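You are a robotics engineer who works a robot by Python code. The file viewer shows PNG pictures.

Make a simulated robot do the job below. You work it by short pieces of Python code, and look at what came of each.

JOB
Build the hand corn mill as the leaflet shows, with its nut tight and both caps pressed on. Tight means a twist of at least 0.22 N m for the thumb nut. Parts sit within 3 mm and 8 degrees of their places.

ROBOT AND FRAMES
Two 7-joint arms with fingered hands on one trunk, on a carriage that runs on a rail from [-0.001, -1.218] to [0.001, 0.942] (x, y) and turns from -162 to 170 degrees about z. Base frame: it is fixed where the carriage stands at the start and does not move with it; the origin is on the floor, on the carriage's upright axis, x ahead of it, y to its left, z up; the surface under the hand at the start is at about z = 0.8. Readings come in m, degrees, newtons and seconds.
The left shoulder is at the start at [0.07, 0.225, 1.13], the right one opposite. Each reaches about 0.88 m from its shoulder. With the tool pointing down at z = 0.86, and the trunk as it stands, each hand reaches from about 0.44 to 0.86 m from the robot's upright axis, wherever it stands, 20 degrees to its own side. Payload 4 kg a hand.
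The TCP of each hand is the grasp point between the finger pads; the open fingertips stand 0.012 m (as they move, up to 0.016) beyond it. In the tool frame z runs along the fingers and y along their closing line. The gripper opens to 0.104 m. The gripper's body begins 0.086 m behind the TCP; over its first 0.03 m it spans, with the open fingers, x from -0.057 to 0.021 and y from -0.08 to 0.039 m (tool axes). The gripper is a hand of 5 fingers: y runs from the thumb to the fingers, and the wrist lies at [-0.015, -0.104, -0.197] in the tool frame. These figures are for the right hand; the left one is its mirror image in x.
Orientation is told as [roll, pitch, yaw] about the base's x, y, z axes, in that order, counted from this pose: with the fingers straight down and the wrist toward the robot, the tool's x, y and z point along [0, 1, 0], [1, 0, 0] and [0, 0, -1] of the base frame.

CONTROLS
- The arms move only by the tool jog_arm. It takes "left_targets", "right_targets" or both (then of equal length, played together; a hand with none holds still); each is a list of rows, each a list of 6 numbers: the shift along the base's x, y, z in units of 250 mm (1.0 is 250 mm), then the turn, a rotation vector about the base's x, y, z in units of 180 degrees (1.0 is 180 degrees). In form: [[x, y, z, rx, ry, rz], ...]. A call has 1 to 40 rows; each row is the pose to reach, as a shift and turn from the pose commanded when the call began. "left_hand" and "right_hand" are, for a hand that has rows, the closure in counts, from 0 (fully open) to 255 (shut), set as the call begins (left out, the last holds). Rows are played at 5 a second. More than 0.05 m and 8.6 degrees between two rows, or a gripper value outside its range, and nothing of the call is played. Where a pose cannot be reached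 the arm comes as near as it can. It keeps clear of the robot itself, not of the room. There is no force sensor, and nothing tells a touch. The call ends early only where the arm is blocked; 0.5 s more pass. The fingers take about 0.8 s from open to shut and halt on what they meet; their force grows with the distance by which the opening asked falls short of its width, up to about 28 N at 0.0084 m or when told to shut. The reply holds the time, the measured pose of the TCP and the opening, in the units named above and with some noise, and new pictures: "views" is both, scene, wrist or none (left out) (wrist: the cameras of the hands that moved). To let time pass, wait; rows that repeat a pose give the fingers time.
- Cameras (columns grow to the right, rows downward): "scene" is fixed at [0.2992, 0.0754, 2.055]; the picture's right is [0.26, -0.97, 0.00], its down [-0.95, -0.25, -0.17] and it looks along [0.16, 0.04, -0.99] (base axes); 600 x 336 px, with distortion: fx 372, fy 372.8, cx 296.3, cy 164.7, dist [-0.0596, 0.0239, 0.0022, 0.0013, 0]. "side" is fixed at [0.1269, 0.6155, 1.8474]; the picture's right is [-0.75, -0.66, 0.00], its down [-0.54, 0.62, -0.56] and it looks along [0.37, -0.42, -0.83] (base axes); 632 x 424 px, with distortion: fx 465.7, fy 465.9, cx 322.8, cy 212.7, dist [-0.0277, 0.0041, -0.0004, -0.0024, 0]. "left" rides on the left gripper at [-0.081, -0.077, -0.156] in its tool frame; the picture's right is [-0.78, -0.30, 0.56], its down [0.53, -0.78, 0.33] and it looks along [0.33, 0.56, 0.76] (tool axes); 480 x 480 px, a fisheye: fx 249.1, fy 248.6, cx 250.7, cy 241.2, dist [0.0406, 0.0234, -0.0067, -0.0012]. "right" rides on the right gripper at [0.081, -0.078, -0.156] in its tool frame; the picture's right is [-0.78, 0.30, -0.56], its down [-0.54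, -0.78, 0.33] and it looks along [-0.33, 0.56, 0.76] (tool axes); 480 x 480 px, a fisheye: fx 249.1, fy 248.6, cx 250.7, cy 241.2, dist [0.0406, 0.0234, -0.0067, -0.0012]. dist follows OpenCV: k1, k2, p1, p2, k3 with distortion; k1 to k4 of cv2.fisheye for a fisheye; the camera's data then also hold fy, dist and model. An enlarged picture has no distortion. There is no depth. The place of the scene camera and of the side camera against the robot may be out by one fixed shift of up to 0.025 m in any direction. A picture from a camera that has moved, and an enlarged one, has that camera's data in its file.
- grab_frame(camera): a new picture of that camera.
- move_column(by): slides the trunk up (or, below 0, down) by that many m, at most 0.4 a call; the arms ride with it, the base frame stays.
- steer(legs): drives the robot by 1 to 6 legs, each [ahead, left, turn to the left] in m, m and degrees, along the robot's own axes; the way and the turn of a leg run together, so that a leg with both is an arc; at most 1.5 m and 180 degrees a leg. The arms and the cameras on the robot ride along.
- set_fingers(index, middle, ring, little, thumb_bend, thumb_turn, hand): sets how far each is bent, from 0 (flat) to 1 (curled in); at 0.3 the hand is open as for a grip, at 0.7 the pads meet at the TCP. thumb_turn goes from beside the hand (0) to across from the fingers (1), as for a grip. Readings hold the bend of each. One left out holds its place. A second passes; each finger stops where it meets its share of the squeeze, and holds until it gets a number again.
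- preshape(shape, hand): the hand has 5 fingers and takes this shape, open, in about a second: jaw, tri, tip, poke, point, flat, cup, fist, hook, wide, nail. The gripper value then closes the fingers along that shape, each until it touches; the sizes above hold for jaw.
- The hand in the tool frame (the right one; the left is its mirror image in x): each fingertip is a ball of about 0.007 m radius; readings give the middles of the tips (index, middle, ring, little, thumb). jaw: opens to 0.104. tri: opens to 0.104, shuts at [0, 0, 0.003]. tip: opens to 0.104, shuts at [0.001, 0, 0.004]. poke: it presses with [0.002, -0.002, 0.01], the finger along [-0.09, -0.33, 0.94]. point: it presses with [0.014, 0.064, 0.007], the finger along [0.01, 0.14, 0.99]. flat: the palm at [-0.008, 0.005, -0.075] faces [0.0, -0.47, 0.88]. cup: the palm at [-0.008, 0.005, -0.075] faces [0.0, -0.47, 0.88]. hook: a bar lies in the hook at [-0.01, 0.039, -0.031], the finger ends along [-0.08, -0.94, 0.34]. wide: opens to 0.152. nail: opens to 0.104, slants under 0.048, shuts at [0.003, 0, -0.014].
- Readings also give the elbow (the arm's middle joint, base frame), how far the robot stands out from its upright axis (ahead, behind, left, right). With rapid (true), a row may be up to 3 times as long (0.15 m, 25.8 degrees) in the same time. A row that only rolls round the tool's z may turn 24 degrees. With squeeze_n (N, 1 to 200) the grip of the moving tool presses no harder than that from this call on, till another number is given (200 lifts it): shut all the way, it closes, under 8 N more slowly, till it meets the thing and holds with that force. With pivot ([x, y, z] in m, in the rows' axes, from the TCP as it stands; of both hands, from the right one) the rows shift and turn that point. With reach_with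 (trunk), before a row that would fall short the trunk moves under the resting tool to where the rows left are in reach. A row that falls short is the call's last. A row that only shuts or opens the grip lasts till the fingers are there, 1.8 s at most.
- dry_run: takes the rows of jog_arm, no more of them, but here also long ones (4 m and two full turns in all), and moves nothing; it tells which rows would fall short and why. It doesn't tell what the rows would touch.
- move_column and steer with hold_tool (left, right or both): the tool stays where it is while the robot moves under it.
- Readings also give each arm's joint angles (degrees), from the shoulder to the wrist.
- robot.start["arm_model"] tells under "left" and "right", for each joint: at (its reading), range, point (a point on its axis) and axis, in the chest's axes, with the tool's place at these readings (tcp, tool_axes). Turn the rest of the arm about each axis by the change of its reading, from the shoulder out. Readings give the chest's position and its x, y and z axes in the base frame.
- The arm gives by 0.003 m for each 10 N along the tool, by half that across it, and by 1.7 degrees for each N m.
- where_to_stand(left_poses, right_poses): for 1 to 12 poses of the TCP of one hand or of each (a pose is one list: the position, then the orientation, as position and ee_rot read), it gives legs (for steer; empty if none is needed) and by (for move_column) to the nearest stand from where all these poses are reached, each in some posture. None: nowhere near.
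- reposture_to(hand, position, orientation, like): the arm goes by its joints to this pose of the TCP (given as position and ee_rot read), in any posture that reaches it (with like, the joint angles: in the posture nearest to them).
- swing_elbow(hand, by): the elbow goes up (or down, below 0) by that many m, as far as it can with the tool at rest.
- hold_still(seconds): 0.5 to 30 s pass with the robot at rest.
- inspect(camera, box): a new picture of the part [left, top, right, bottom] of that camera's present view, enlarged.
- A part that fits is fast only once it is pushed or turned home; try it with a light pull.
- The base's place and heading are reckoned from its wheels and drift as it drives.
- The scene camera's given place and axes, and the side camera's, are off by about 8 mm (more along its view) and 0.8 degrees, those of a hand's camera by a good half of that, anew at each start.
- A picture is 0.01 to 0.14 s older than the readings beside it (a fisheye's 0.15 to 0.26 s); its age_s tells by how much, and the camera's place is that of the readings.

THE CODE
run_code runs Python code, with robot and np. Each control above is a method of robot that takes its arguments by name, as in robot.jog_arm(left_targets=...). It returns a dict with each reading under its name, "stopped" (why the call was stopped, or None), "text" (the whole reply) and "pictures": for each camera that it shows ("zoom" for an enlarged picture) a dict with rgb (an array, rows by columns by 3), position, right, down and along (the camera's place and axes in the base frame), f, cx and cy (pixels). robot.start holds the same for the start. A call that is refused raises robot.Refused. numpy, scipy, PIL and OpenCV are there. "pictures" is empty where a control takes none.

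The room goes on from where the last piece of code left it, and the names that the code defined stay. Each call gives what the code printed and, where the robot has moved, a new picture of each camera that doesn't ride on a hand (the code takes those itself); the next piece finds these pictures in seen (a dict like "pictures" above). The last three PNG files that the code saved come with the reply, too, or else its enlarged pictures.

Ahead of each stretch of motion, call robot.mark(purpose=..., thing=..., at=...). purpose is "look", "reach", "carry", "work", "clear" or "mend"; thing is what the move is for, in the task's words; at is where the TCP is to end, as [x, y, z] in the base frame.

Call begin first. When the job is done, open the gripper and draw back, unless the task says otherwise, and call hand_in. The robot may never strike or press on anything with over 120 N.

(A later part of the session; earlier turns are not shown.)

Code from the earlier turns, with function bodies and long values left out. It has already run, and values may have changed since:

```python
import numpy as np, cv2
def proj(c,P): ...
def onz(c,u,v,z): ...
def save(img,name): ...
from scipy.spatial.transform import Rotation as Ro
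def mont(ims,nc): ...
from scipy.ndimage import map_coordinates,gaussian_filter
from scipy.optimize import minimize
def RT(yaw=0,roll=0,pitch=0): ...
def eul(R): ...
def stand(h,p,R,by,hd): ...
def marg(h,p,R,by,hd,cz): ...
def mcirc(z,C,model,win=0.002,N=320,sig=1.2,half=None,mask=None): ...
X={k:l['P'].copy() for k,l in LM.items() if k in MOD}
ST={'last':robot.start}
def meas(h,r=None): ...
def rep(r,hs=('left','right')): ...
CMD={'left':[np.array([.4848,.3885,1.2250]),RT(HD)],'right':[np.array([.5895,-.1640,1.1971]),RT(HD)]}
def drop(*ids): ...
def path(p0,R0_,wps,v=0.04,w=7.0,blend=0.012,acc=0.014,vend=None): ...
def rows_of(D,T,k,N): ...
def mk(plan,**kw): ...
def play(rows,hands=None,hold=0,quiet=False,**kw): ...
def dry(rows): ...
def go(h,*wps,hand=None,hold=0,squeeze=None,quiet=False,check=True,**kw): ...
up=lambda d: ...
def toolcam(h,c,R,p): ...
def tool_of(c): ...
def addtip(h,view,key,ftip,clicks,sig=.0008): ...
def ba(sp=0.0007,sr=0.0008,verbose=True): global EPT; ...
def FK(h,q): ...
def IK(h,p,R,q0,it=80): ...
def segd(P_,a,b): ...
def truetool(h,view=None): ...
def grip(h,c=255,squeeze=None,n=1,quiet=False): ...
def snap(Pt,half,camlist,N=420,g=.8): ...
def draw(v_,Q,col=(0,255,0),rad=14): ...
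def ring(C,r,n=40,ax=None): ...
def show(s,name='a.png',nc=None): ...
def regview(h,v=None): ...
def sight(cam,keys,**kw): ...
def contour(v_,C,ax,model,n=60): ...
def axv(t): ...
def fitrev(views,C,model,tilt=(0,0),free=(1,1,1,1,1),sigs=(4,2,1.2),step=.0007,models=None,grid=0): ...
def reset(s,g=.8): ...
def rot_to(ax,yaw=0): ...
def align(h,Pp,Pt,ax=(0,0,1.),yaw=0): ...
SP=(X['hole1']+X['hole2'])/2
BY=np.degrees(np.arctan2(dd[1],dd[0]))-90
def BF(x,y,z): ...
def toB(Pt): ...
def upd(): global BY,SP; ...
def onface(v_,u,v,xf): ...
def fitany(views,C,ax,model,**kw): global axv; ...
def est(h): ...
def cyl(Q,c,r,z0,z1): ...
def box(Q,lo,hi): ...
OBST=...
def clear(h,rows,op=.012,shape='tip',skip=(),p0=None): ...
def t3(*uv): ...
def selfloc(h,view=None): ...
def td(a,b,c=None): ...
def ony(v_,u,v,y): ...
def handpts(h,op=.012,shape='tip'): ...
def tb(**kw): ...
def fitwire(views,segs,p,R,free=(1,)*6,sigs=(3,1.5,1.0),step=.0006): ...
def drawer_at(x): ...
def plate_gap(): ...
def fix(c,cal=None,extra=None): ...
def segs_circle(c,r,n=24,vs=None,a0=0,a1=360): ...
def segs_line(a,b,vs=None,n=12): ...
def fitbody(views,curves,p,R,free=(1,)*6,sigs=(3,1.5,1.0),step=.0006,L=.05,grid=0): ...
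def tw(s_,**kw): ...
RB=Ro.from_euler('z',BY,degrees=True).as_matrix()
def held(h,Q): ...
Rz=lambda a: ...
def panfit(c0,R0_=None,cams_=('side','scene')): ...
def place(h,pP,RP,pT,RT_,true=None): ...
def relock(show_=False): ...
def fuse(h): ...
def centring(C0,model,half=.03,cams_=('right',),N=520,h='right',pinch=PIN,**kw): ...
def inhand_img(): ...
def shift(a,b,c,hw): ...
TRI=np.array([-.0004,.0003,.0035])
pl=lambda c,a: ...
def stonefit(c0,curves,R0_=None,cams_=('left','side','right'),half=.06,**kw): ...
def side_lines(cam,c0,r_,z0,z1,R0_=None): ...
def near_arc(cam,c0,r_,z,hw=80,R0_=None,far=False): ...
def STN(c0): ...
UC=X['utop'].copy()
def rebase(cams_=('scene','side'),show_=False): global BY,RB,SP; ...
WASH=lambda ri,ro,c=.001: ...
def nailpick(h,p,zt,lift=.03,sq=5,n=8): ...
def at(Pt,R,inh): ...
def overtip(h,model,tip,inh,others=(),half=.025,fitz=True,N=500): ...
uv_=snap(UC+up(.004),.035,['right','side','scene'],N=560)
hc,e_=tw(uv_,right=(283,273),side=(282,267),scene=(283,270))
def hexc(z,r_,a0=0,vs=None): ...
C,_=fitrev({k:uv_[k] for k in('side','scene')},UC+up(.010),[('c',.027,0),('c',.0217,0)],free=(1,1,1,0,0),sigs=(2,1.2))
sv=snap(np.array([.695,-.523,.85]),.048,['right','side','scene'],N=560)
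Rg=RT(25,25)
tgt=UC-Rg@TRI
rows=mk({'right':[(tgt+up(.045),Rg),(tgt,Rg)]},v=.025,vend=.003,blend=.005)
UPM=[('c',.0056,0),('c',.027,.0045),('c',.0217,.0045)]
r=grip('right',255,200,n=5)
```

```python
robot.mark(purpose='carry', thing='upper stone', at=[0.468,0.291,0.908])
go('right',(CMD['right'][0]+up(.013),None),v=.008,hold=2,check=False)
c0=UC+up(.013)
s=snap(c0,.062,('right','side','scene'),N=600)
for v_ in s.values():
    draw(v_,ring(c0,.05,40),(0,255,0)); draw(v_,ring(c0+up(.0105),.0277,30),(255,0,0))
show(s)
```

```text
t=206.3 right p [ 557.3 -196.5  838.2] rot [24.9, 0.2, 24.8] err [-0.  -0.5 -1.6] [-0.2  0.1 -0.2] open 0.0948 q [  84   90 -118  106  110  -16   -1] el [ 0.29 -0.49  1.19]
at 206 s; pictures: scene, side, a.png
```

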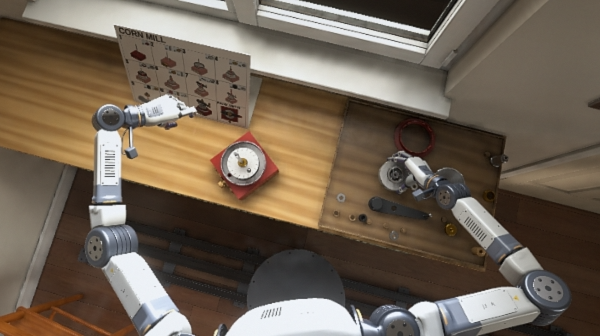

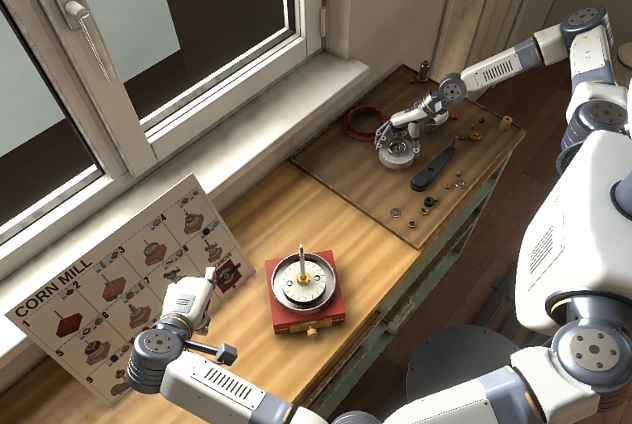

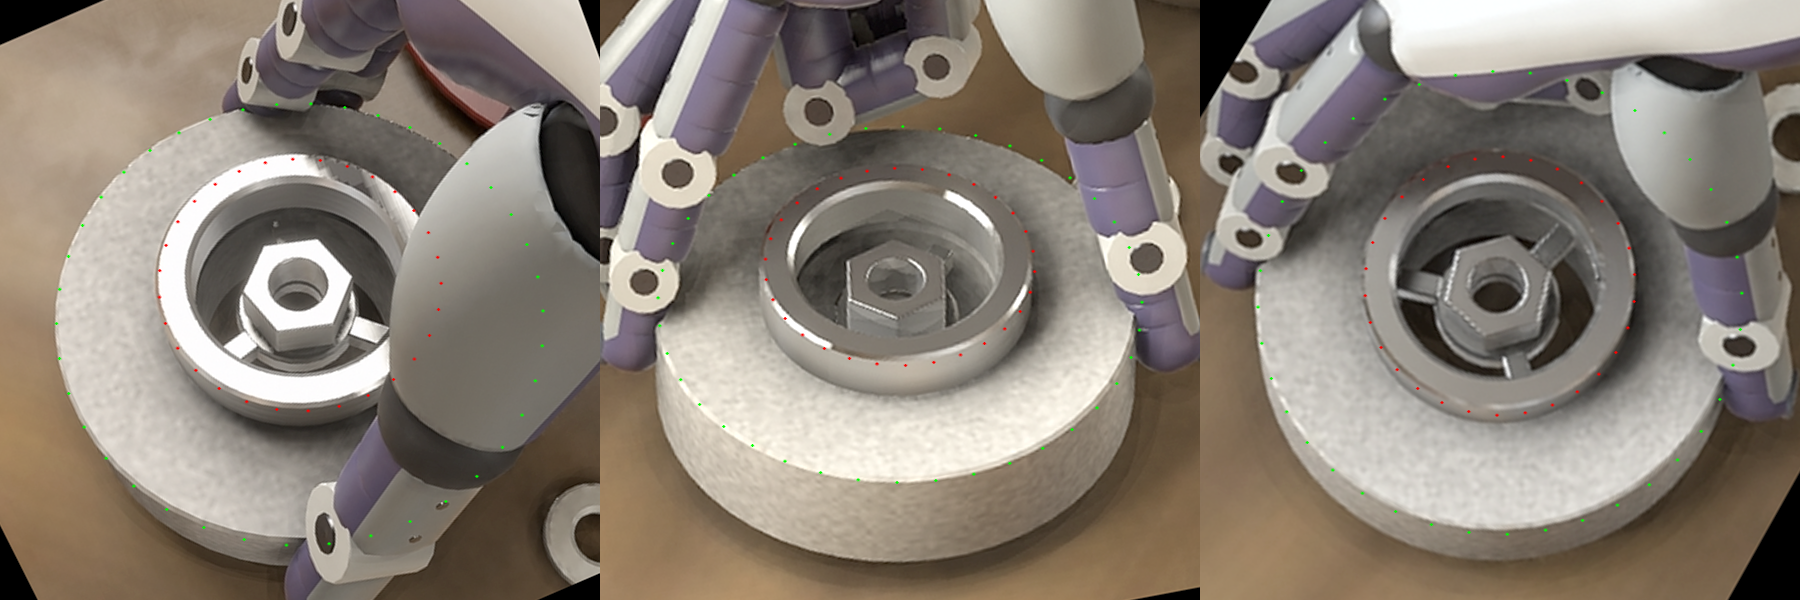

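```python
def UPC(c0,R_,cams_):
    cur=[segs_circle((0,0,0),.0495,60),segs_circle((0,0,.0105),.0268,40),segs_circle((0,0,.0105),.0217,40),segs_circle((0,0,.006),.0058,16)]+hexc(.006,.0115,0)
    for c in cams_:
        cur+=[near_arc(c,c0,.05,-.025,50,R_)]
    return cur
pU,RU,trU=stonefit(c0,UPC(c0,np.eye(3),('side','scene')),np.eye(3),cams_=('right','side','scene'),half=.062)
print(pU,Ro.from_matrix(RU).as_euler('xyz',degrees=True),'in hand',trU[1].T@(pU-trU[0]))
t=np.linspace(0,2*np.pi,24);Q=np.vstack([pU+np.c_[.05*np.cos(t),.05*np.sin(t),0*t+dz] for dz in(0,-.025)]);held('right',Q)
tip=X['stip']
pA,RA=place('right',pU,RU,tip+up(.025+.008),RB,true=trU);print(pA,eul(RA))
rows=mk({'right':[(CMD['right'][0]+up(.06),None),((.59,-.06,1.0),RT(10,25)),((.54,.17,1.105),RT(-8,25)),(pA+up(.028),RA),(pA,RA)]},vend=.004)
dry(rows);clear('right',rows,.095,'tri')
```

```text
pos [  89.84 -485.37  -15.45] rot [ 0.76 -2.34 40.85] err [ 0.2 -0.6 -1.8]
[ 0.5578 -0.1943  0.8457] [ 0.7625 -2.3396  2.5841] in hand [ 0.0051  0.0012 -0.0061]
[0.4658 0.2892 1.0657] [ 25.0325   2.6867 -16.0917]
clear mm: {'spindle': (38, 16.5, [27, -32, 34]), 'table': (20, 0.0, [-26, 46, 9]), 'tray': (13, 0.0, [-26, 46, 9]), 'p_ring': (31, 0.0, [-36, 39, 4]), 'p_crankw': (34, 0.0, [27, -32, 34])} rows 21
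at 206 s; pictures: scene, side, a.png
```

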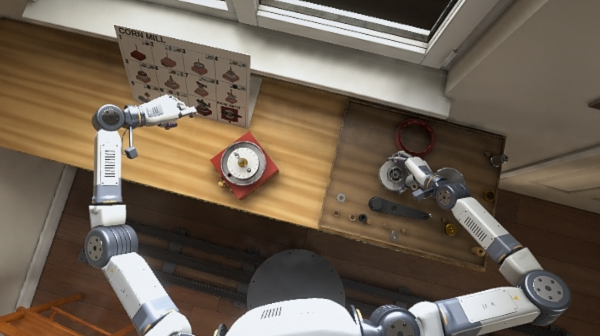

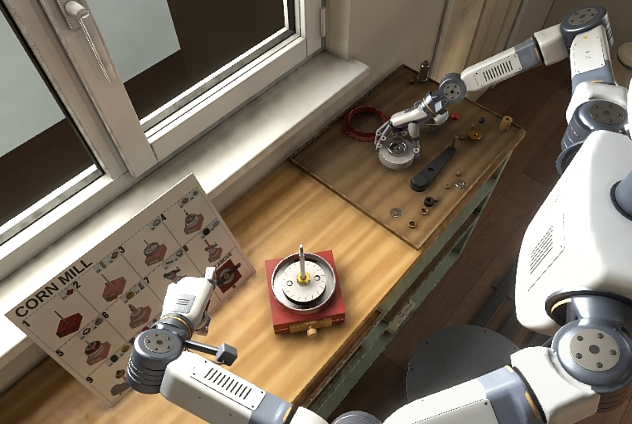

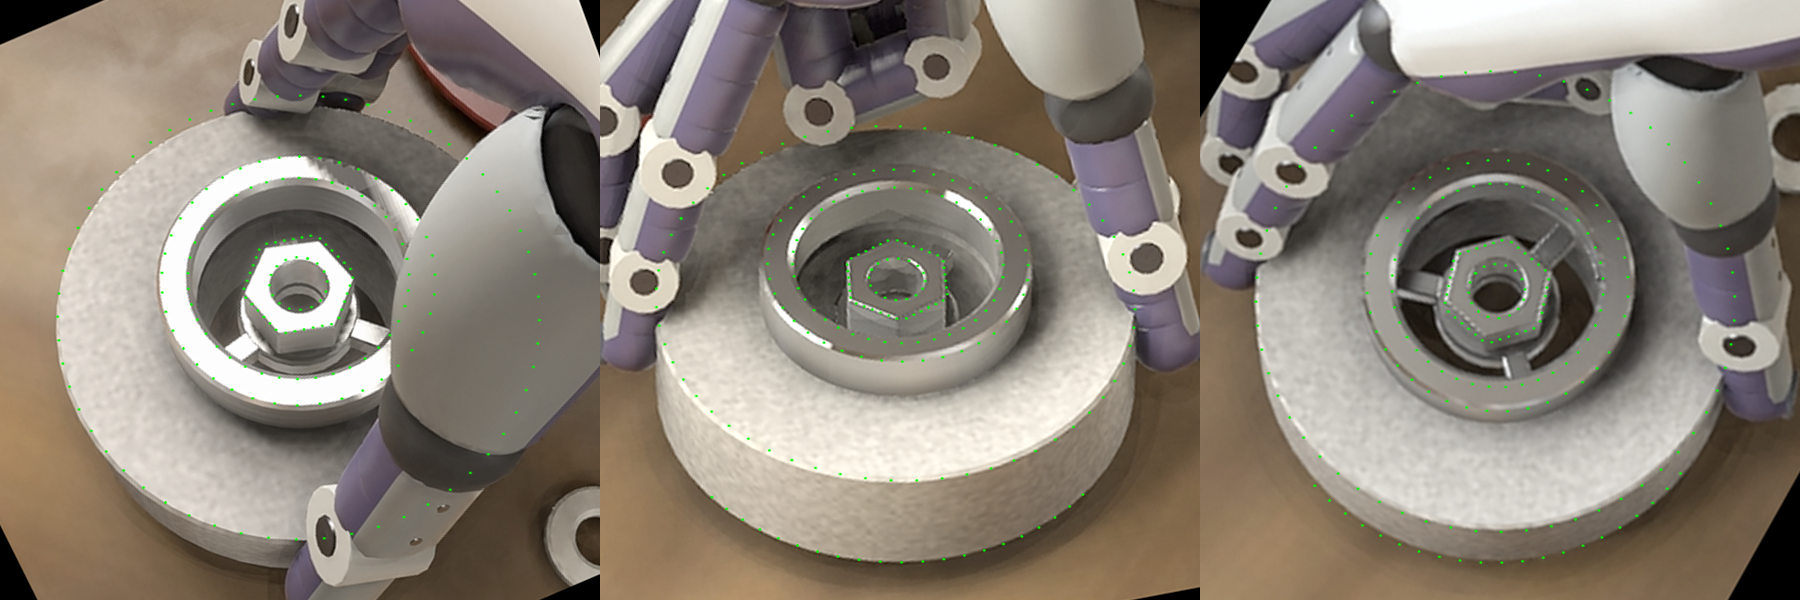

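```python
pU=np.array([.5576,-.1945,.8445]);RU=Rz(1.0)
pA,RA=place('right',pU,RU,tip+up(.025+.009),RB,true=trU)
go('right',(CMD['right'][0]+up(.06),None),((.59,-.06,1.0),RT(10,25)),((.54,.17,1.105),RT(-8,25)),(pA+up(.028),RA),(pA,RA),vend=.004,hold=2)
c0=tip+up(.034)
s=snap(c0-up(.012),.065,('left','right','side'),N=600)
for v_ in s.values():
    draw(v_,ring(c0,.05,40),(0,255,0)); draw(v_,ring(c0+up(.0105),.0277,30),(255,0,0)); draw(v_,ring(tip,.003,10),(255,0,0))
show(s)
```

```text
t=211.6 right p [ 466.7  287.9 1065.4] rot [24.6, 0.2, -14.3] err [ 0.3 -1.1 -2.5] [-0.3  0.   0.2] open 0.0944 q [104   6 -98 102  60 -91 141] el [ 0.46 -0.07  1.28]
at 212 s; pictures: scene, side, a.png
```

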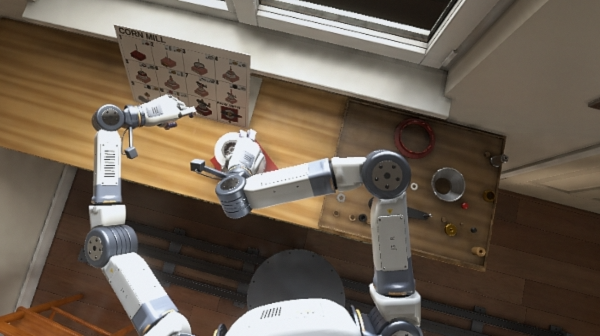

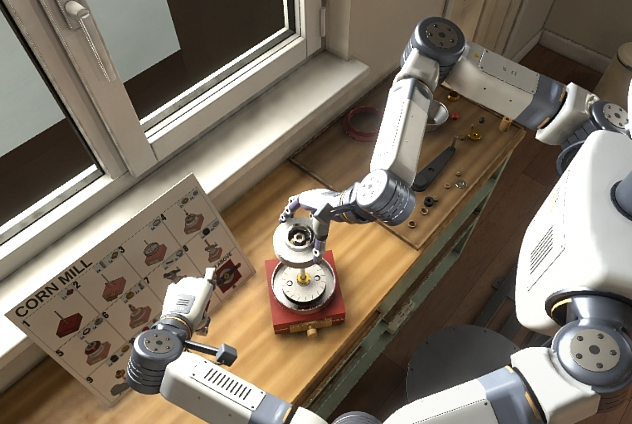

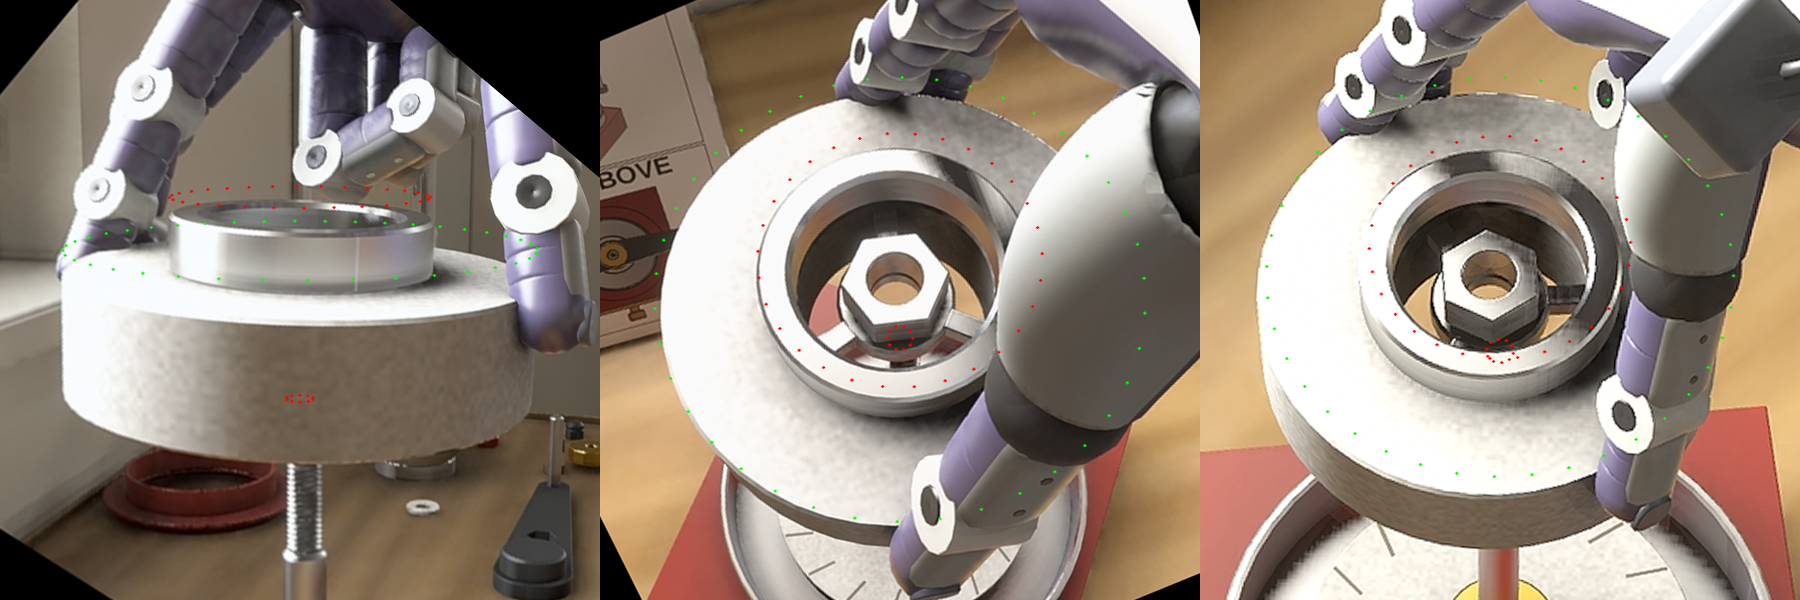

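```python
RL0,RL1=.06,.14;relock(True)
def UPC(c0,R_,cams_):
    cur=[segs_circle((0,0,0),.0497,60),segs_circle((0,0,.0105),.0268,40),segs_circle((0,0,.0105),.0217,40),segs_circle((0,0,.006),.0058,16,('right','side'))]+hexc(.006,.0115,0,('right','side'))
    for c in cams_:
        cur+=[near_arc(c,c0,.05,-.025,60,R_)]
    cur+=side_lines('left',c0,.05,-.023,-.003,R_)+[near_arc('left',c0,.0277,0,60,R_)]
    return cur
c0=tip+up(.030)
pU,RU,trU=stonefit(c0,UPC(c0,RB,('side','left')),RB,half=.066,grid=.004)
print('top-tip',(pU-tip)*1e3,'in hand',trU[1].T@(pU-trU[0]),'bottom centre-tip',(pU+RU@up(-.025)-tip)*1e3)
```

```text
left relock [ 0.67  0.7  -1.9 ] [0.3981 0.529  1.1014]
pos [  1.07   0.86 204.65] rot [-0.67 -2.94  2.83] err [ 0.4 -1.3 -2.3]
top-tip [ 1.2377  1.2778 25.4982] in hand [0.0043 0.0012 0.0016] bottom centre-tip [2.1119 0.2953 0.5329]
at 212 s; pictures: b.png, a.png
```

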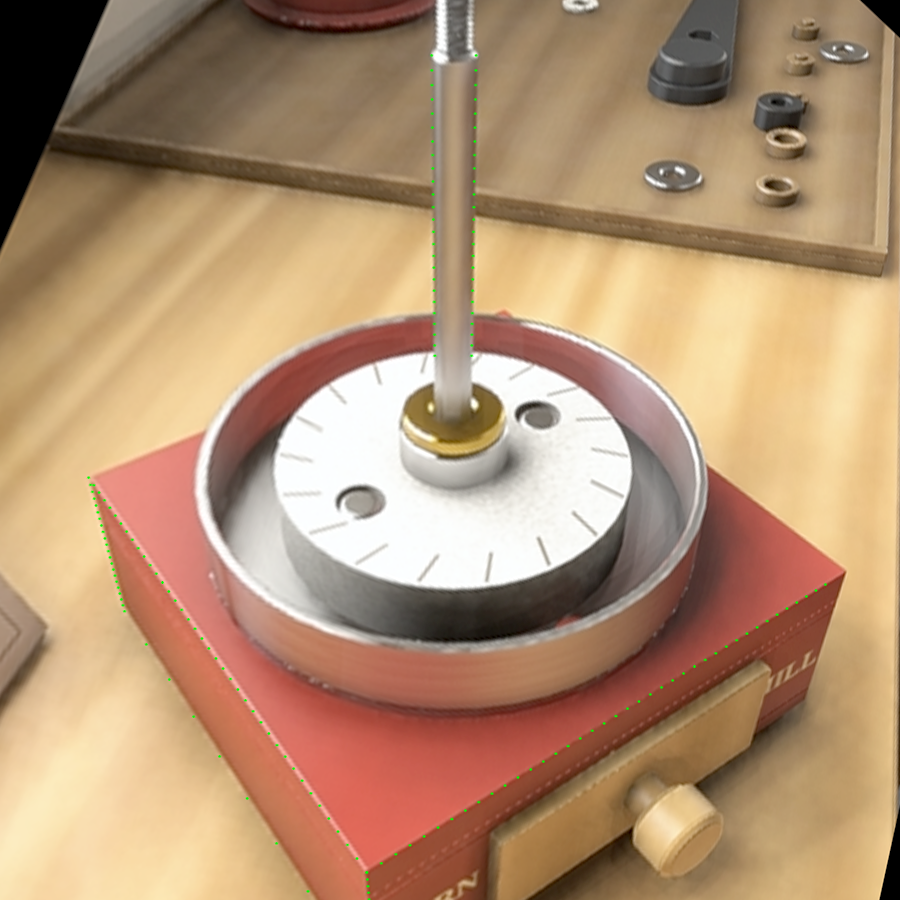

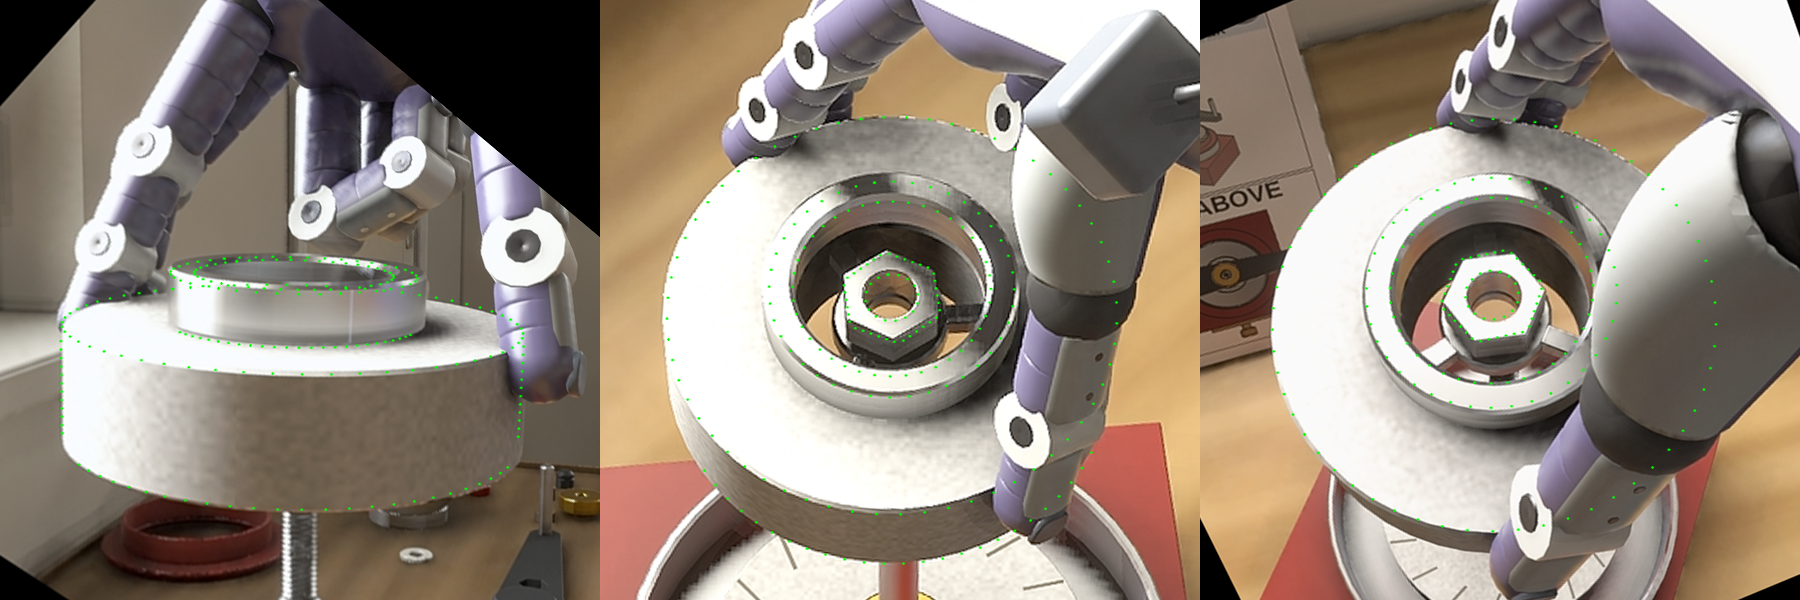

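```python
pA,RA=place('right',pU,RU,tip+up(.022),RB)
go('right',(pA,RA),(pA+up(-.024),RA),v=.008,hold=0,blend=.003,check=False)
c0=tip+up(-.003)
pU,RU,trU=stonefit(c0,UPC(c0,RB,('side','left')),RB,half=.066,grid=.004)
print('top-tip',(pU-tip)*1e3,'in hand',trU[1].T@(pU-trU[0]),'hub bottom-tip',(pU+RU@up(-.011)-tip)*1e3)
```

```text
t=213.1 right p [ 463.4  287.8 1038.6] rot [26.3, 2.7, -17.1] err [-1.7  0.  -1.8] [-0.2  0.   0.2] open 0.0947 q [101   6 -98 102  58 -91 146] el [ 0.47 -0.07  1.27]
pos [ -0.81   1.   178.44] rot [ 0.53  0.12 -4.65] err [-1.   0.5 -1.4]
top-tip [-0.6444  1.4184 -0.7188] in hand [0.0044 0.0018 0.0013] hub bottom-tip [ -0.5914   1.509  -11.7183]
at 213 s; pictures: scene, side, a.png
```

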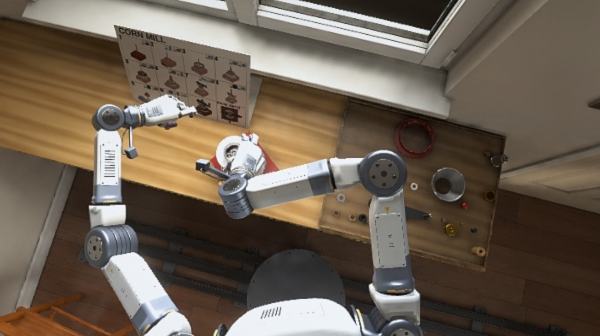

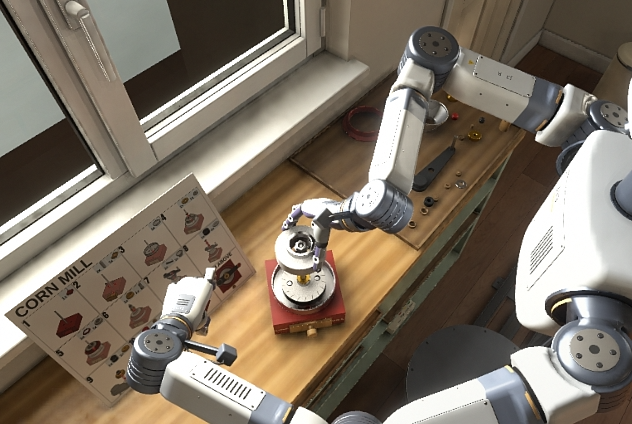

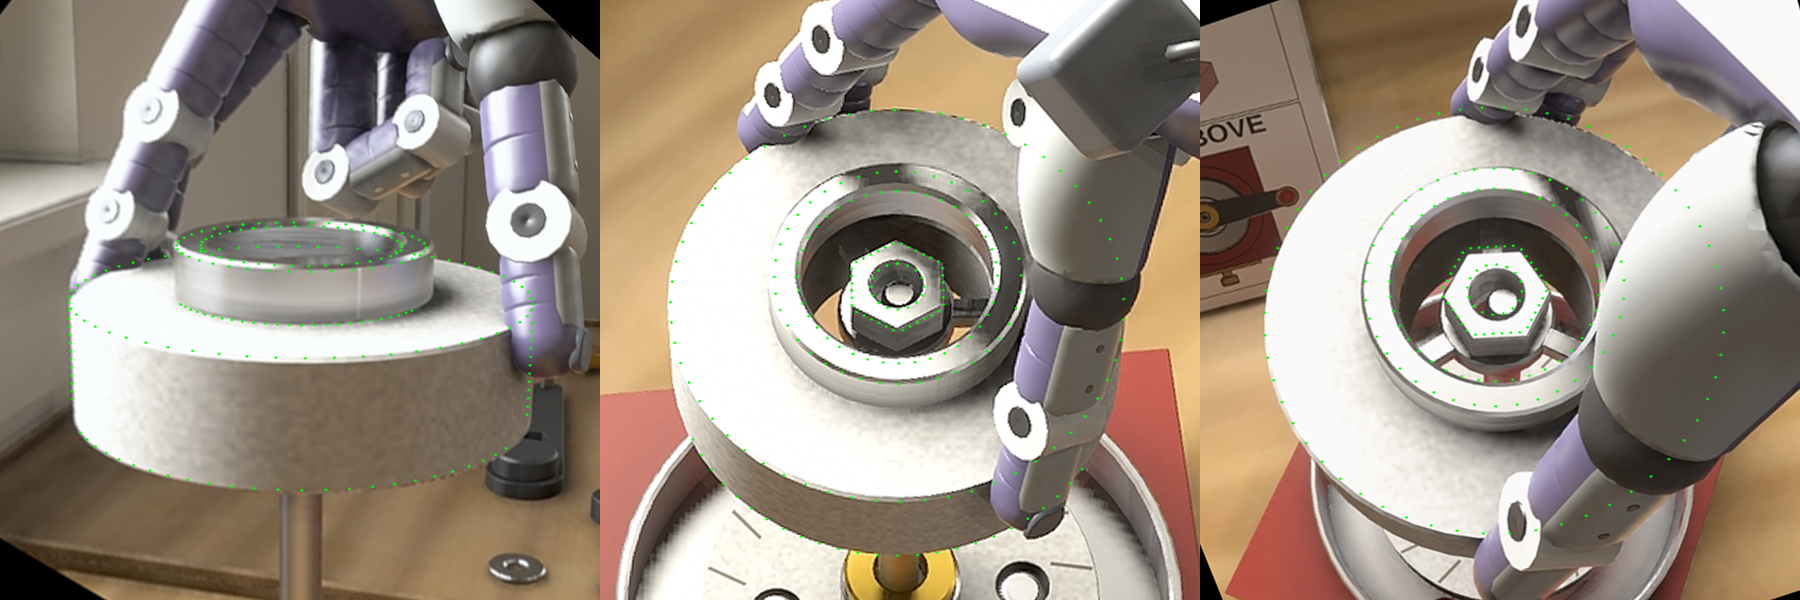

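```python
def hexyaw(C,r_,cams_,R_=None,rb=.0058,half=None,N=500,name='a.png'):
    s=snap(C,half or r_*1.6,cams_,N=N);out={}
    for k in cams_:
        p_,RR=fitbody({k:s[k]},hexc(0,r_,0)+([segs_circle((0,0,0),rb,16)] if rb else []),C,RB if R_ is None else R_,free=(1,1,0,0,0,1),sigs=(8,4,2),L=.012,step=.0004)
        out[k]=(p_,Ro.from_matrix(RB.T@RR).as_euler('xyz',degrees=True)[2]);print(k,np.round((p_-C)*1e3,1),round(out[k][1],1))
    show(s,name);return out
o=hexyaw(pU+up(.006),.0115,('side','right'))
```

```text
side [ 0.1 -0.3  0. ] -5.0
right [-1.2 -0.1  0. ] 0.7
at 213 s; pictures: a.png
```

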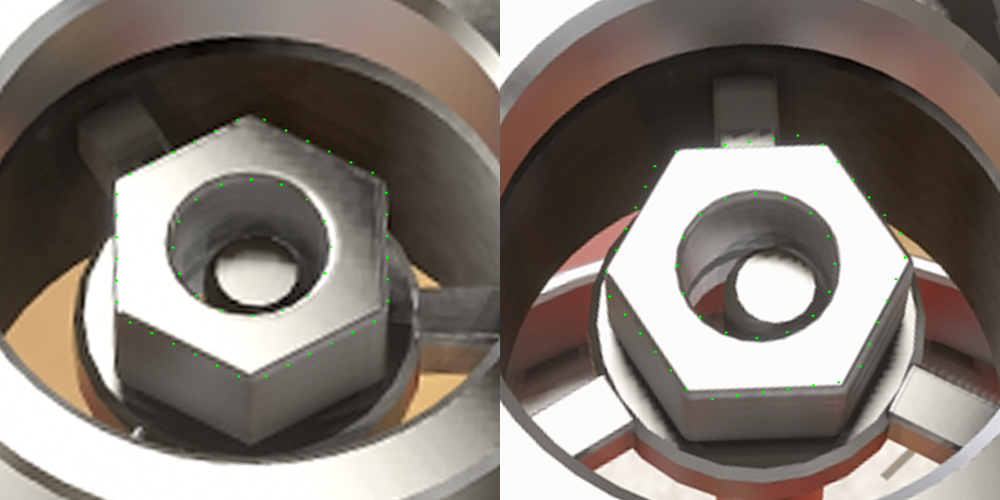

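```python
def hexv(v_,pts,z,x0=0):
    Q=np.array([onz(v_,u-x0,w,z) for u,w in pts]);c=Q.mean(0);d=Q-c;a=np.arctan2(d[:,1],d[:,0])
    y=np.degrees(np.angle(np.exp(6j*a).mean())/6);yb=(y-BY+30)%60-30
    print('centre',np.round(c*1e3,1),'r',np.round(np.hypot(d[:,0],d[:,1]).mean()*1e3,2),'yaw world',round(y,1),'yaw to base',round(yb,1));return c,y
s=snap(pU+up(.006),.0115*1.6,('side','right'),N=500)
hexv(s['side'],[(250,115),(386,182),(385,308),(251,374),(118,308),(116,182)],pU[2]+.006)
hexv(s['right'],[(676,149),(826,145),(908,260),(845,385),(686,390),(607,271)],pU[2]+.006,500)
print(tip)
```

```text
centre [ 467.4  291.7 1045.6] r 11.18 yaw world 16.5 yaw to base -5.2
centre [ 465.8  291.8 1045.6] r 11.12 yaw world 17.0 yaw to base -4.8
[0.4678 0.2906 1.0403]
at 213 s; pictures: 2065_zoom.png, 2066_zoom.png, 2067_zoom.png
```

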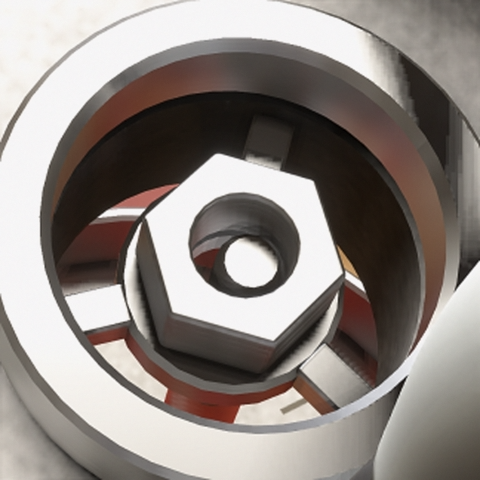

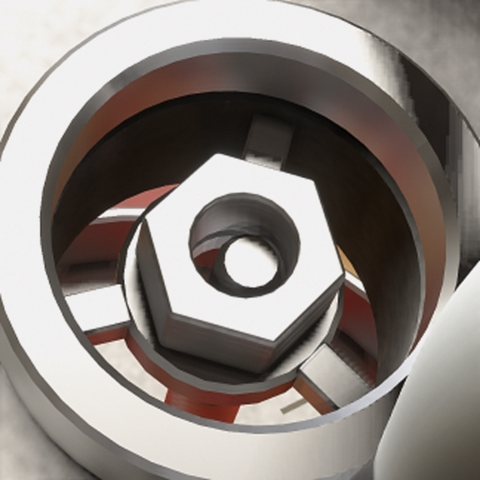

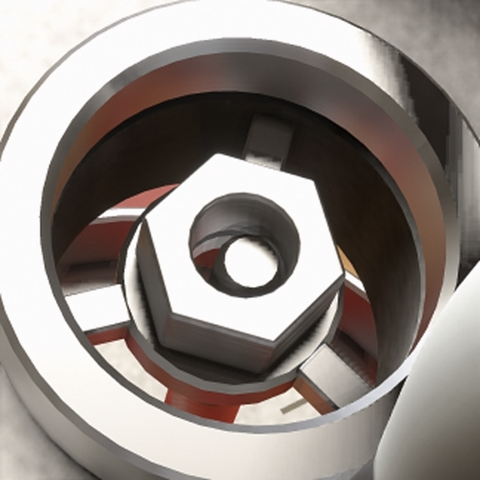

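```python
pU=np.array([.4670,.2917,1.0396]);RU=Rz(BY-5)
pA,RA=place('right',pU,RU,tip+up(-.012),RB)
pB=pA+(SP-tip)*[1,1,0];pB[2]=pA[2]-(tip[2]-.012)+.918
rows=mk({'right':[(pA,RA),(pB,RA)]},v=.018,blend=.004,vend=.004,acc=.006);dry(rows);clear('right',rows,.095,'tri',skip=('pan',))
play(rows,hold=1)
c0=np.r_[SP[:2],.918]
pU,RU,trU=stonefit(c0,UPC(c0,RB,('side','left')),RB,half=.075,grid=.003)
print('top',pU,'in hand',trU[1].T@(pU-trU[0]))
```

```text
clear mm: {'spindle': (21, 11.0, [7, 11, -91]), 'base': (35, 11.0, [-26, 46, 9]), 'dowel1': (20, 11.0, [-46, -23, -1]), 'dowel2': (17, 11.0, [35, 19, 38])} rows 11
t=215.6 right p [466.9 286.6 920.2] rot [26.3, 2.9, -12.4] err [ 0.5 -0.4  1.4] [-0.2  0.2 -0.1] open 0.0951 q [  89    7 -106  101   44  -83  148] el [ 0.47 -0.08  1.18]
pos [ 0.53  0.13 57.84] rot [-0.11  0.3   1.63] err [0.8 0.  1.5]
top [0.4685 0.2912 0.919 ] in hand [0.0033 0.0005 0.0031]
at 216 s; pictures: scene, side, a.png
```

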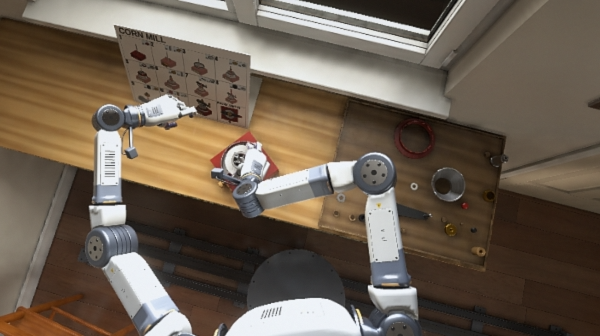

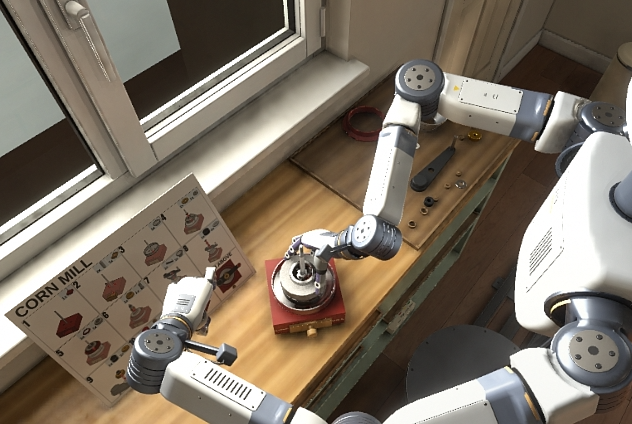

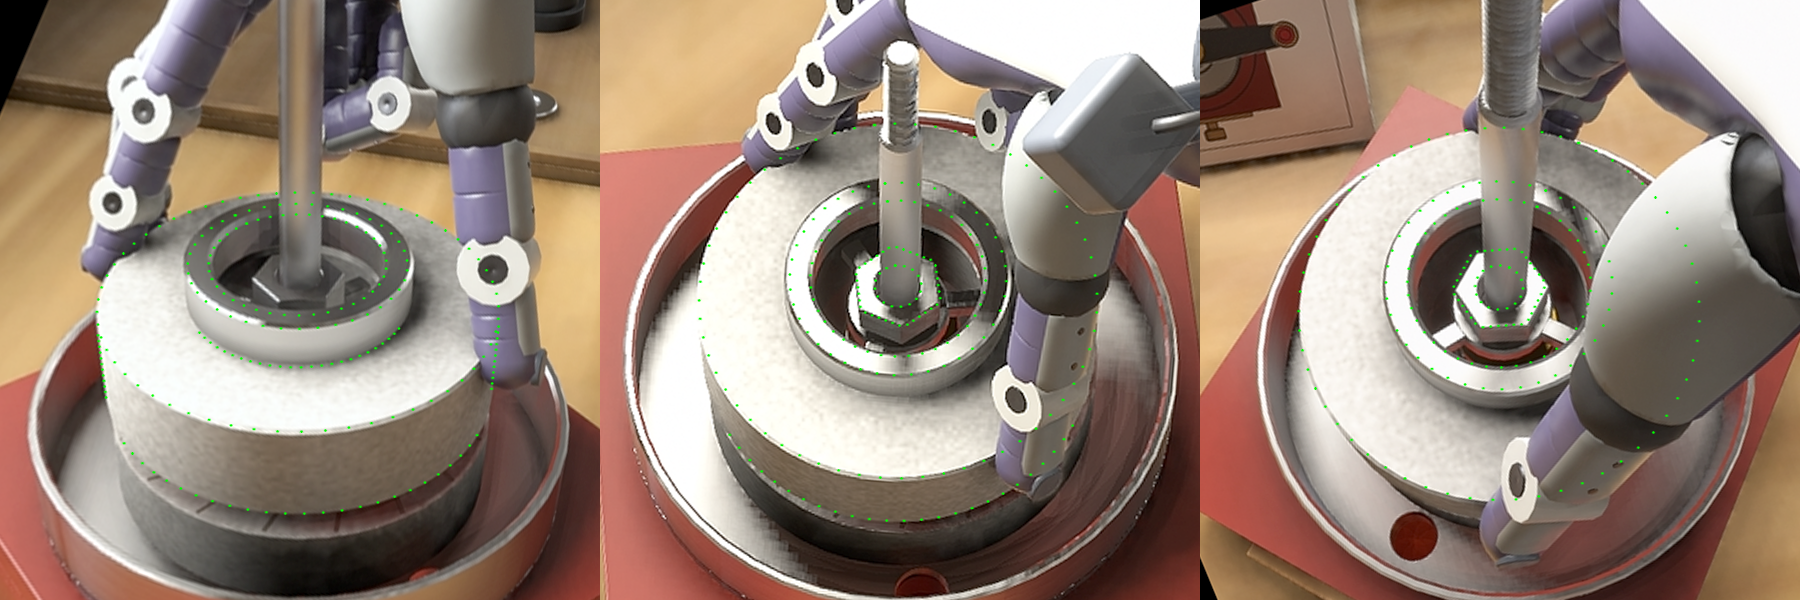

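```python
go('right',(CMD['right'][0]+[-.0004,0,-.009],None),v=.004,hold=1,check=False)
c0=np.r_[SP[:2],.912]
pU,RU,trU=stonefit(c0,UPC(c0,RB,('side','left')),RB,half=.075,grid=.002)
print('top',pU,'in hand',trU[1].T@(pU-trU[0]))
```

```text
t=216.5 right p [465.7 286.4 912.4] rot [26.4, 2.7, -12.3] err [-0.3 -0.6  2.6] [-0.1 -0.  -0. ] open 0.0941 q [  85    8 -104  100   41  -85  146] el [ 0.47 -0.08  1.16]
pos [ 0.01  0.28 50.32] rot [ 0.13 -0.44  1.86] err [ 0.5 -0.4  3.1]
top [0.468  0.2913 0.9115] in hand [0.0038 0.0005 0.0034]
at 217 s; pictures: scene, side, a.png
```

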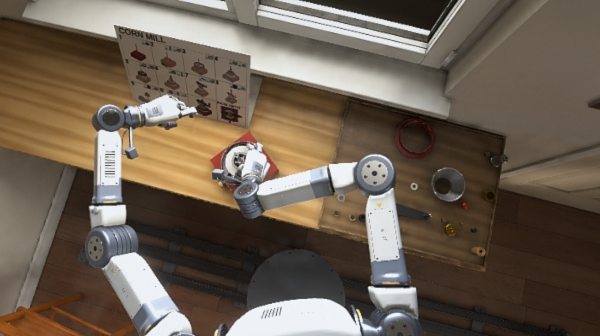

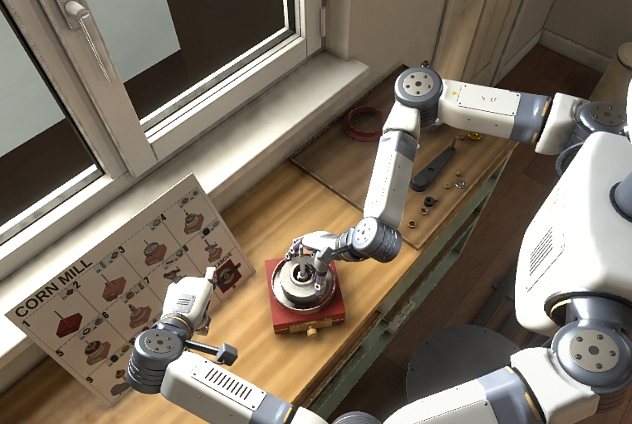

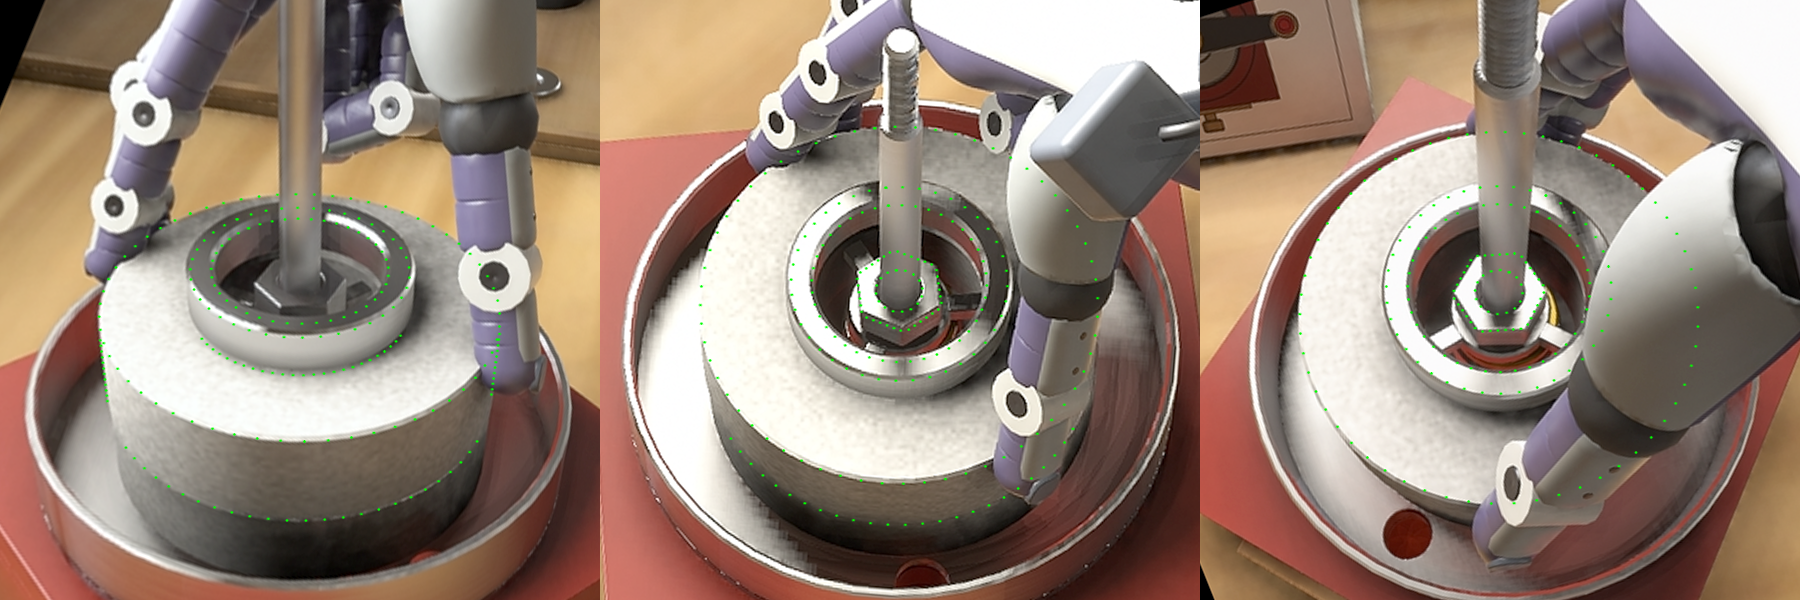

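```python
RC=np.array([.704,-.239,.822])
s=snap(RC,.085,('scene','side','left'),N=600)
show(s)
```

```text
at 217 s; pictures: a.png
```

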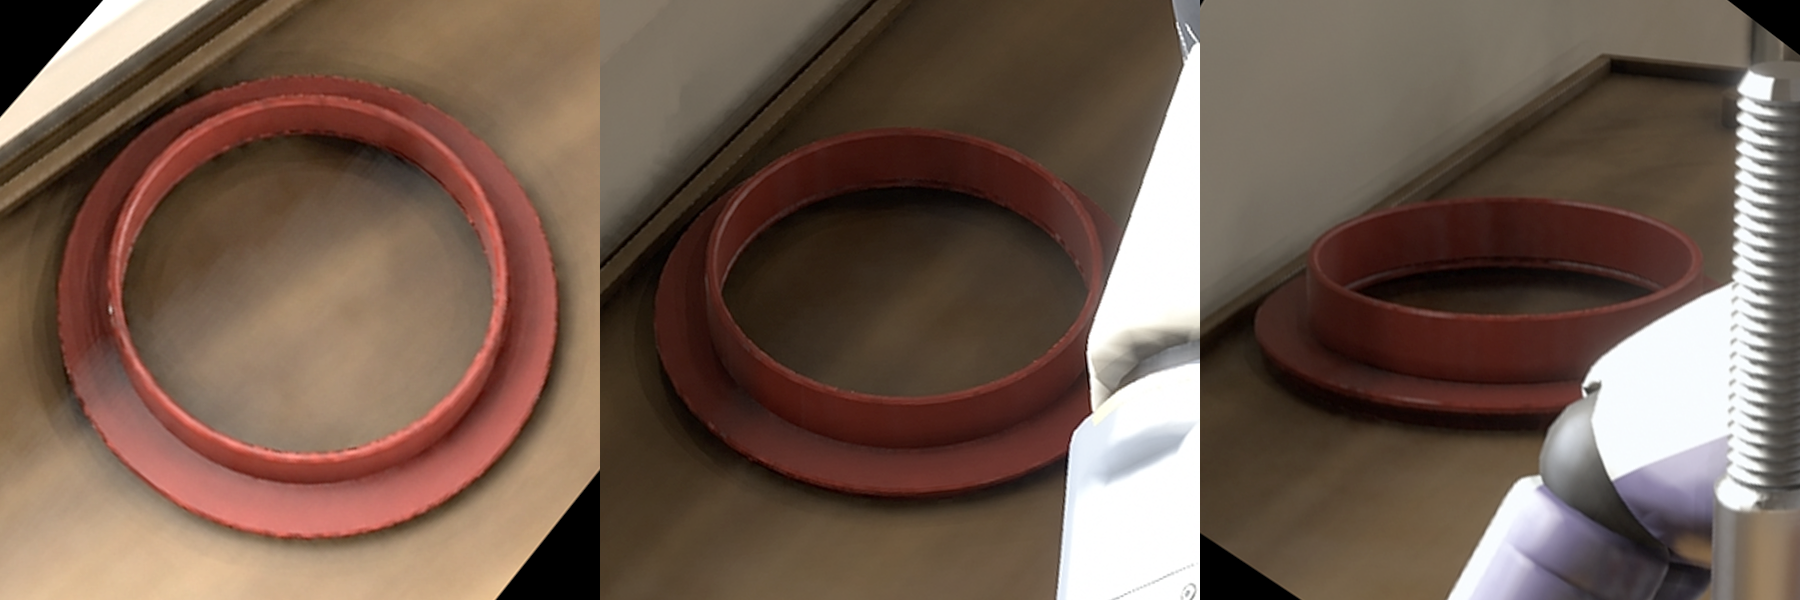

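```python
def fitcirc(s,C,r_,arcs=None,**kw):
    """free circle (centre, radius) over several views"""
    G={}
    x=np.r_[C,r_].astype(float)
    for sig in kw.get('sigs',(3,1.3)):
        for k,v_ in s.items():
            g=np.sqrt(v_['rgb'].astype(float)+4);G[k]=([gaussian_filter(g[...,i],sig,order=(0,1))*sig for i in range(3)],[gaussian_filter(g[...,i],sig,order=(1,0))*sig for i in range(3)])
        def sc(y):
            xx=x+y*.0005;tot=0
            for k,v_ in s.items():
                d=v_['position']-xx[:3];a=np.degrees(np.arctan2(d[1],d[0]));lo,hi=(arcs or {}).get(k,(-180,180))
                Q,T,_=segs_circle(xx[:3],xx[3],70,None,a+lo,a+hi);gx,gy=G[k];uv=proj(v_,Q);tt=proj(v_,Q+T*1e-4)-uv;tt/=np.linalg.norm(tt,axis=1,keepdims=True)
                m=np.stack([map_coordinates(gx[i],uv.T[::-1],order=1)*tt[:,1]-map_coordinates(gy[i],uv.T[::-1],order=1)*tt[:,0] for i in range(3)])
                tot+=np.sqrt(np.sqrt((m**2).sum(0))+.03).mean()
            return -tot
        o=minimize(sc,np.zeros(4),method='Nelder-Mead',options=dict(initial_simplex=np.vstack([np.zeros(4),np.eye(4)*sig/2]),xatol=.02,fatol=1e-4));x=x+o.x*.0005
    for v_ in s.values(): draw(v_,ring(x[:3],x[3],50))
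    print(np.round(x*1e3,1));return x
a=fitcirc(s,(.704,-.239,.835),.0555);b=fitcirc(s,(.704,-.239,.815),.071);show(s)
```

```text
[ 706.3 -242.1  833.9   54.7]
[ 704.4 -242.1  815.3   71.2]
at 217 s; pictures: a.png
```

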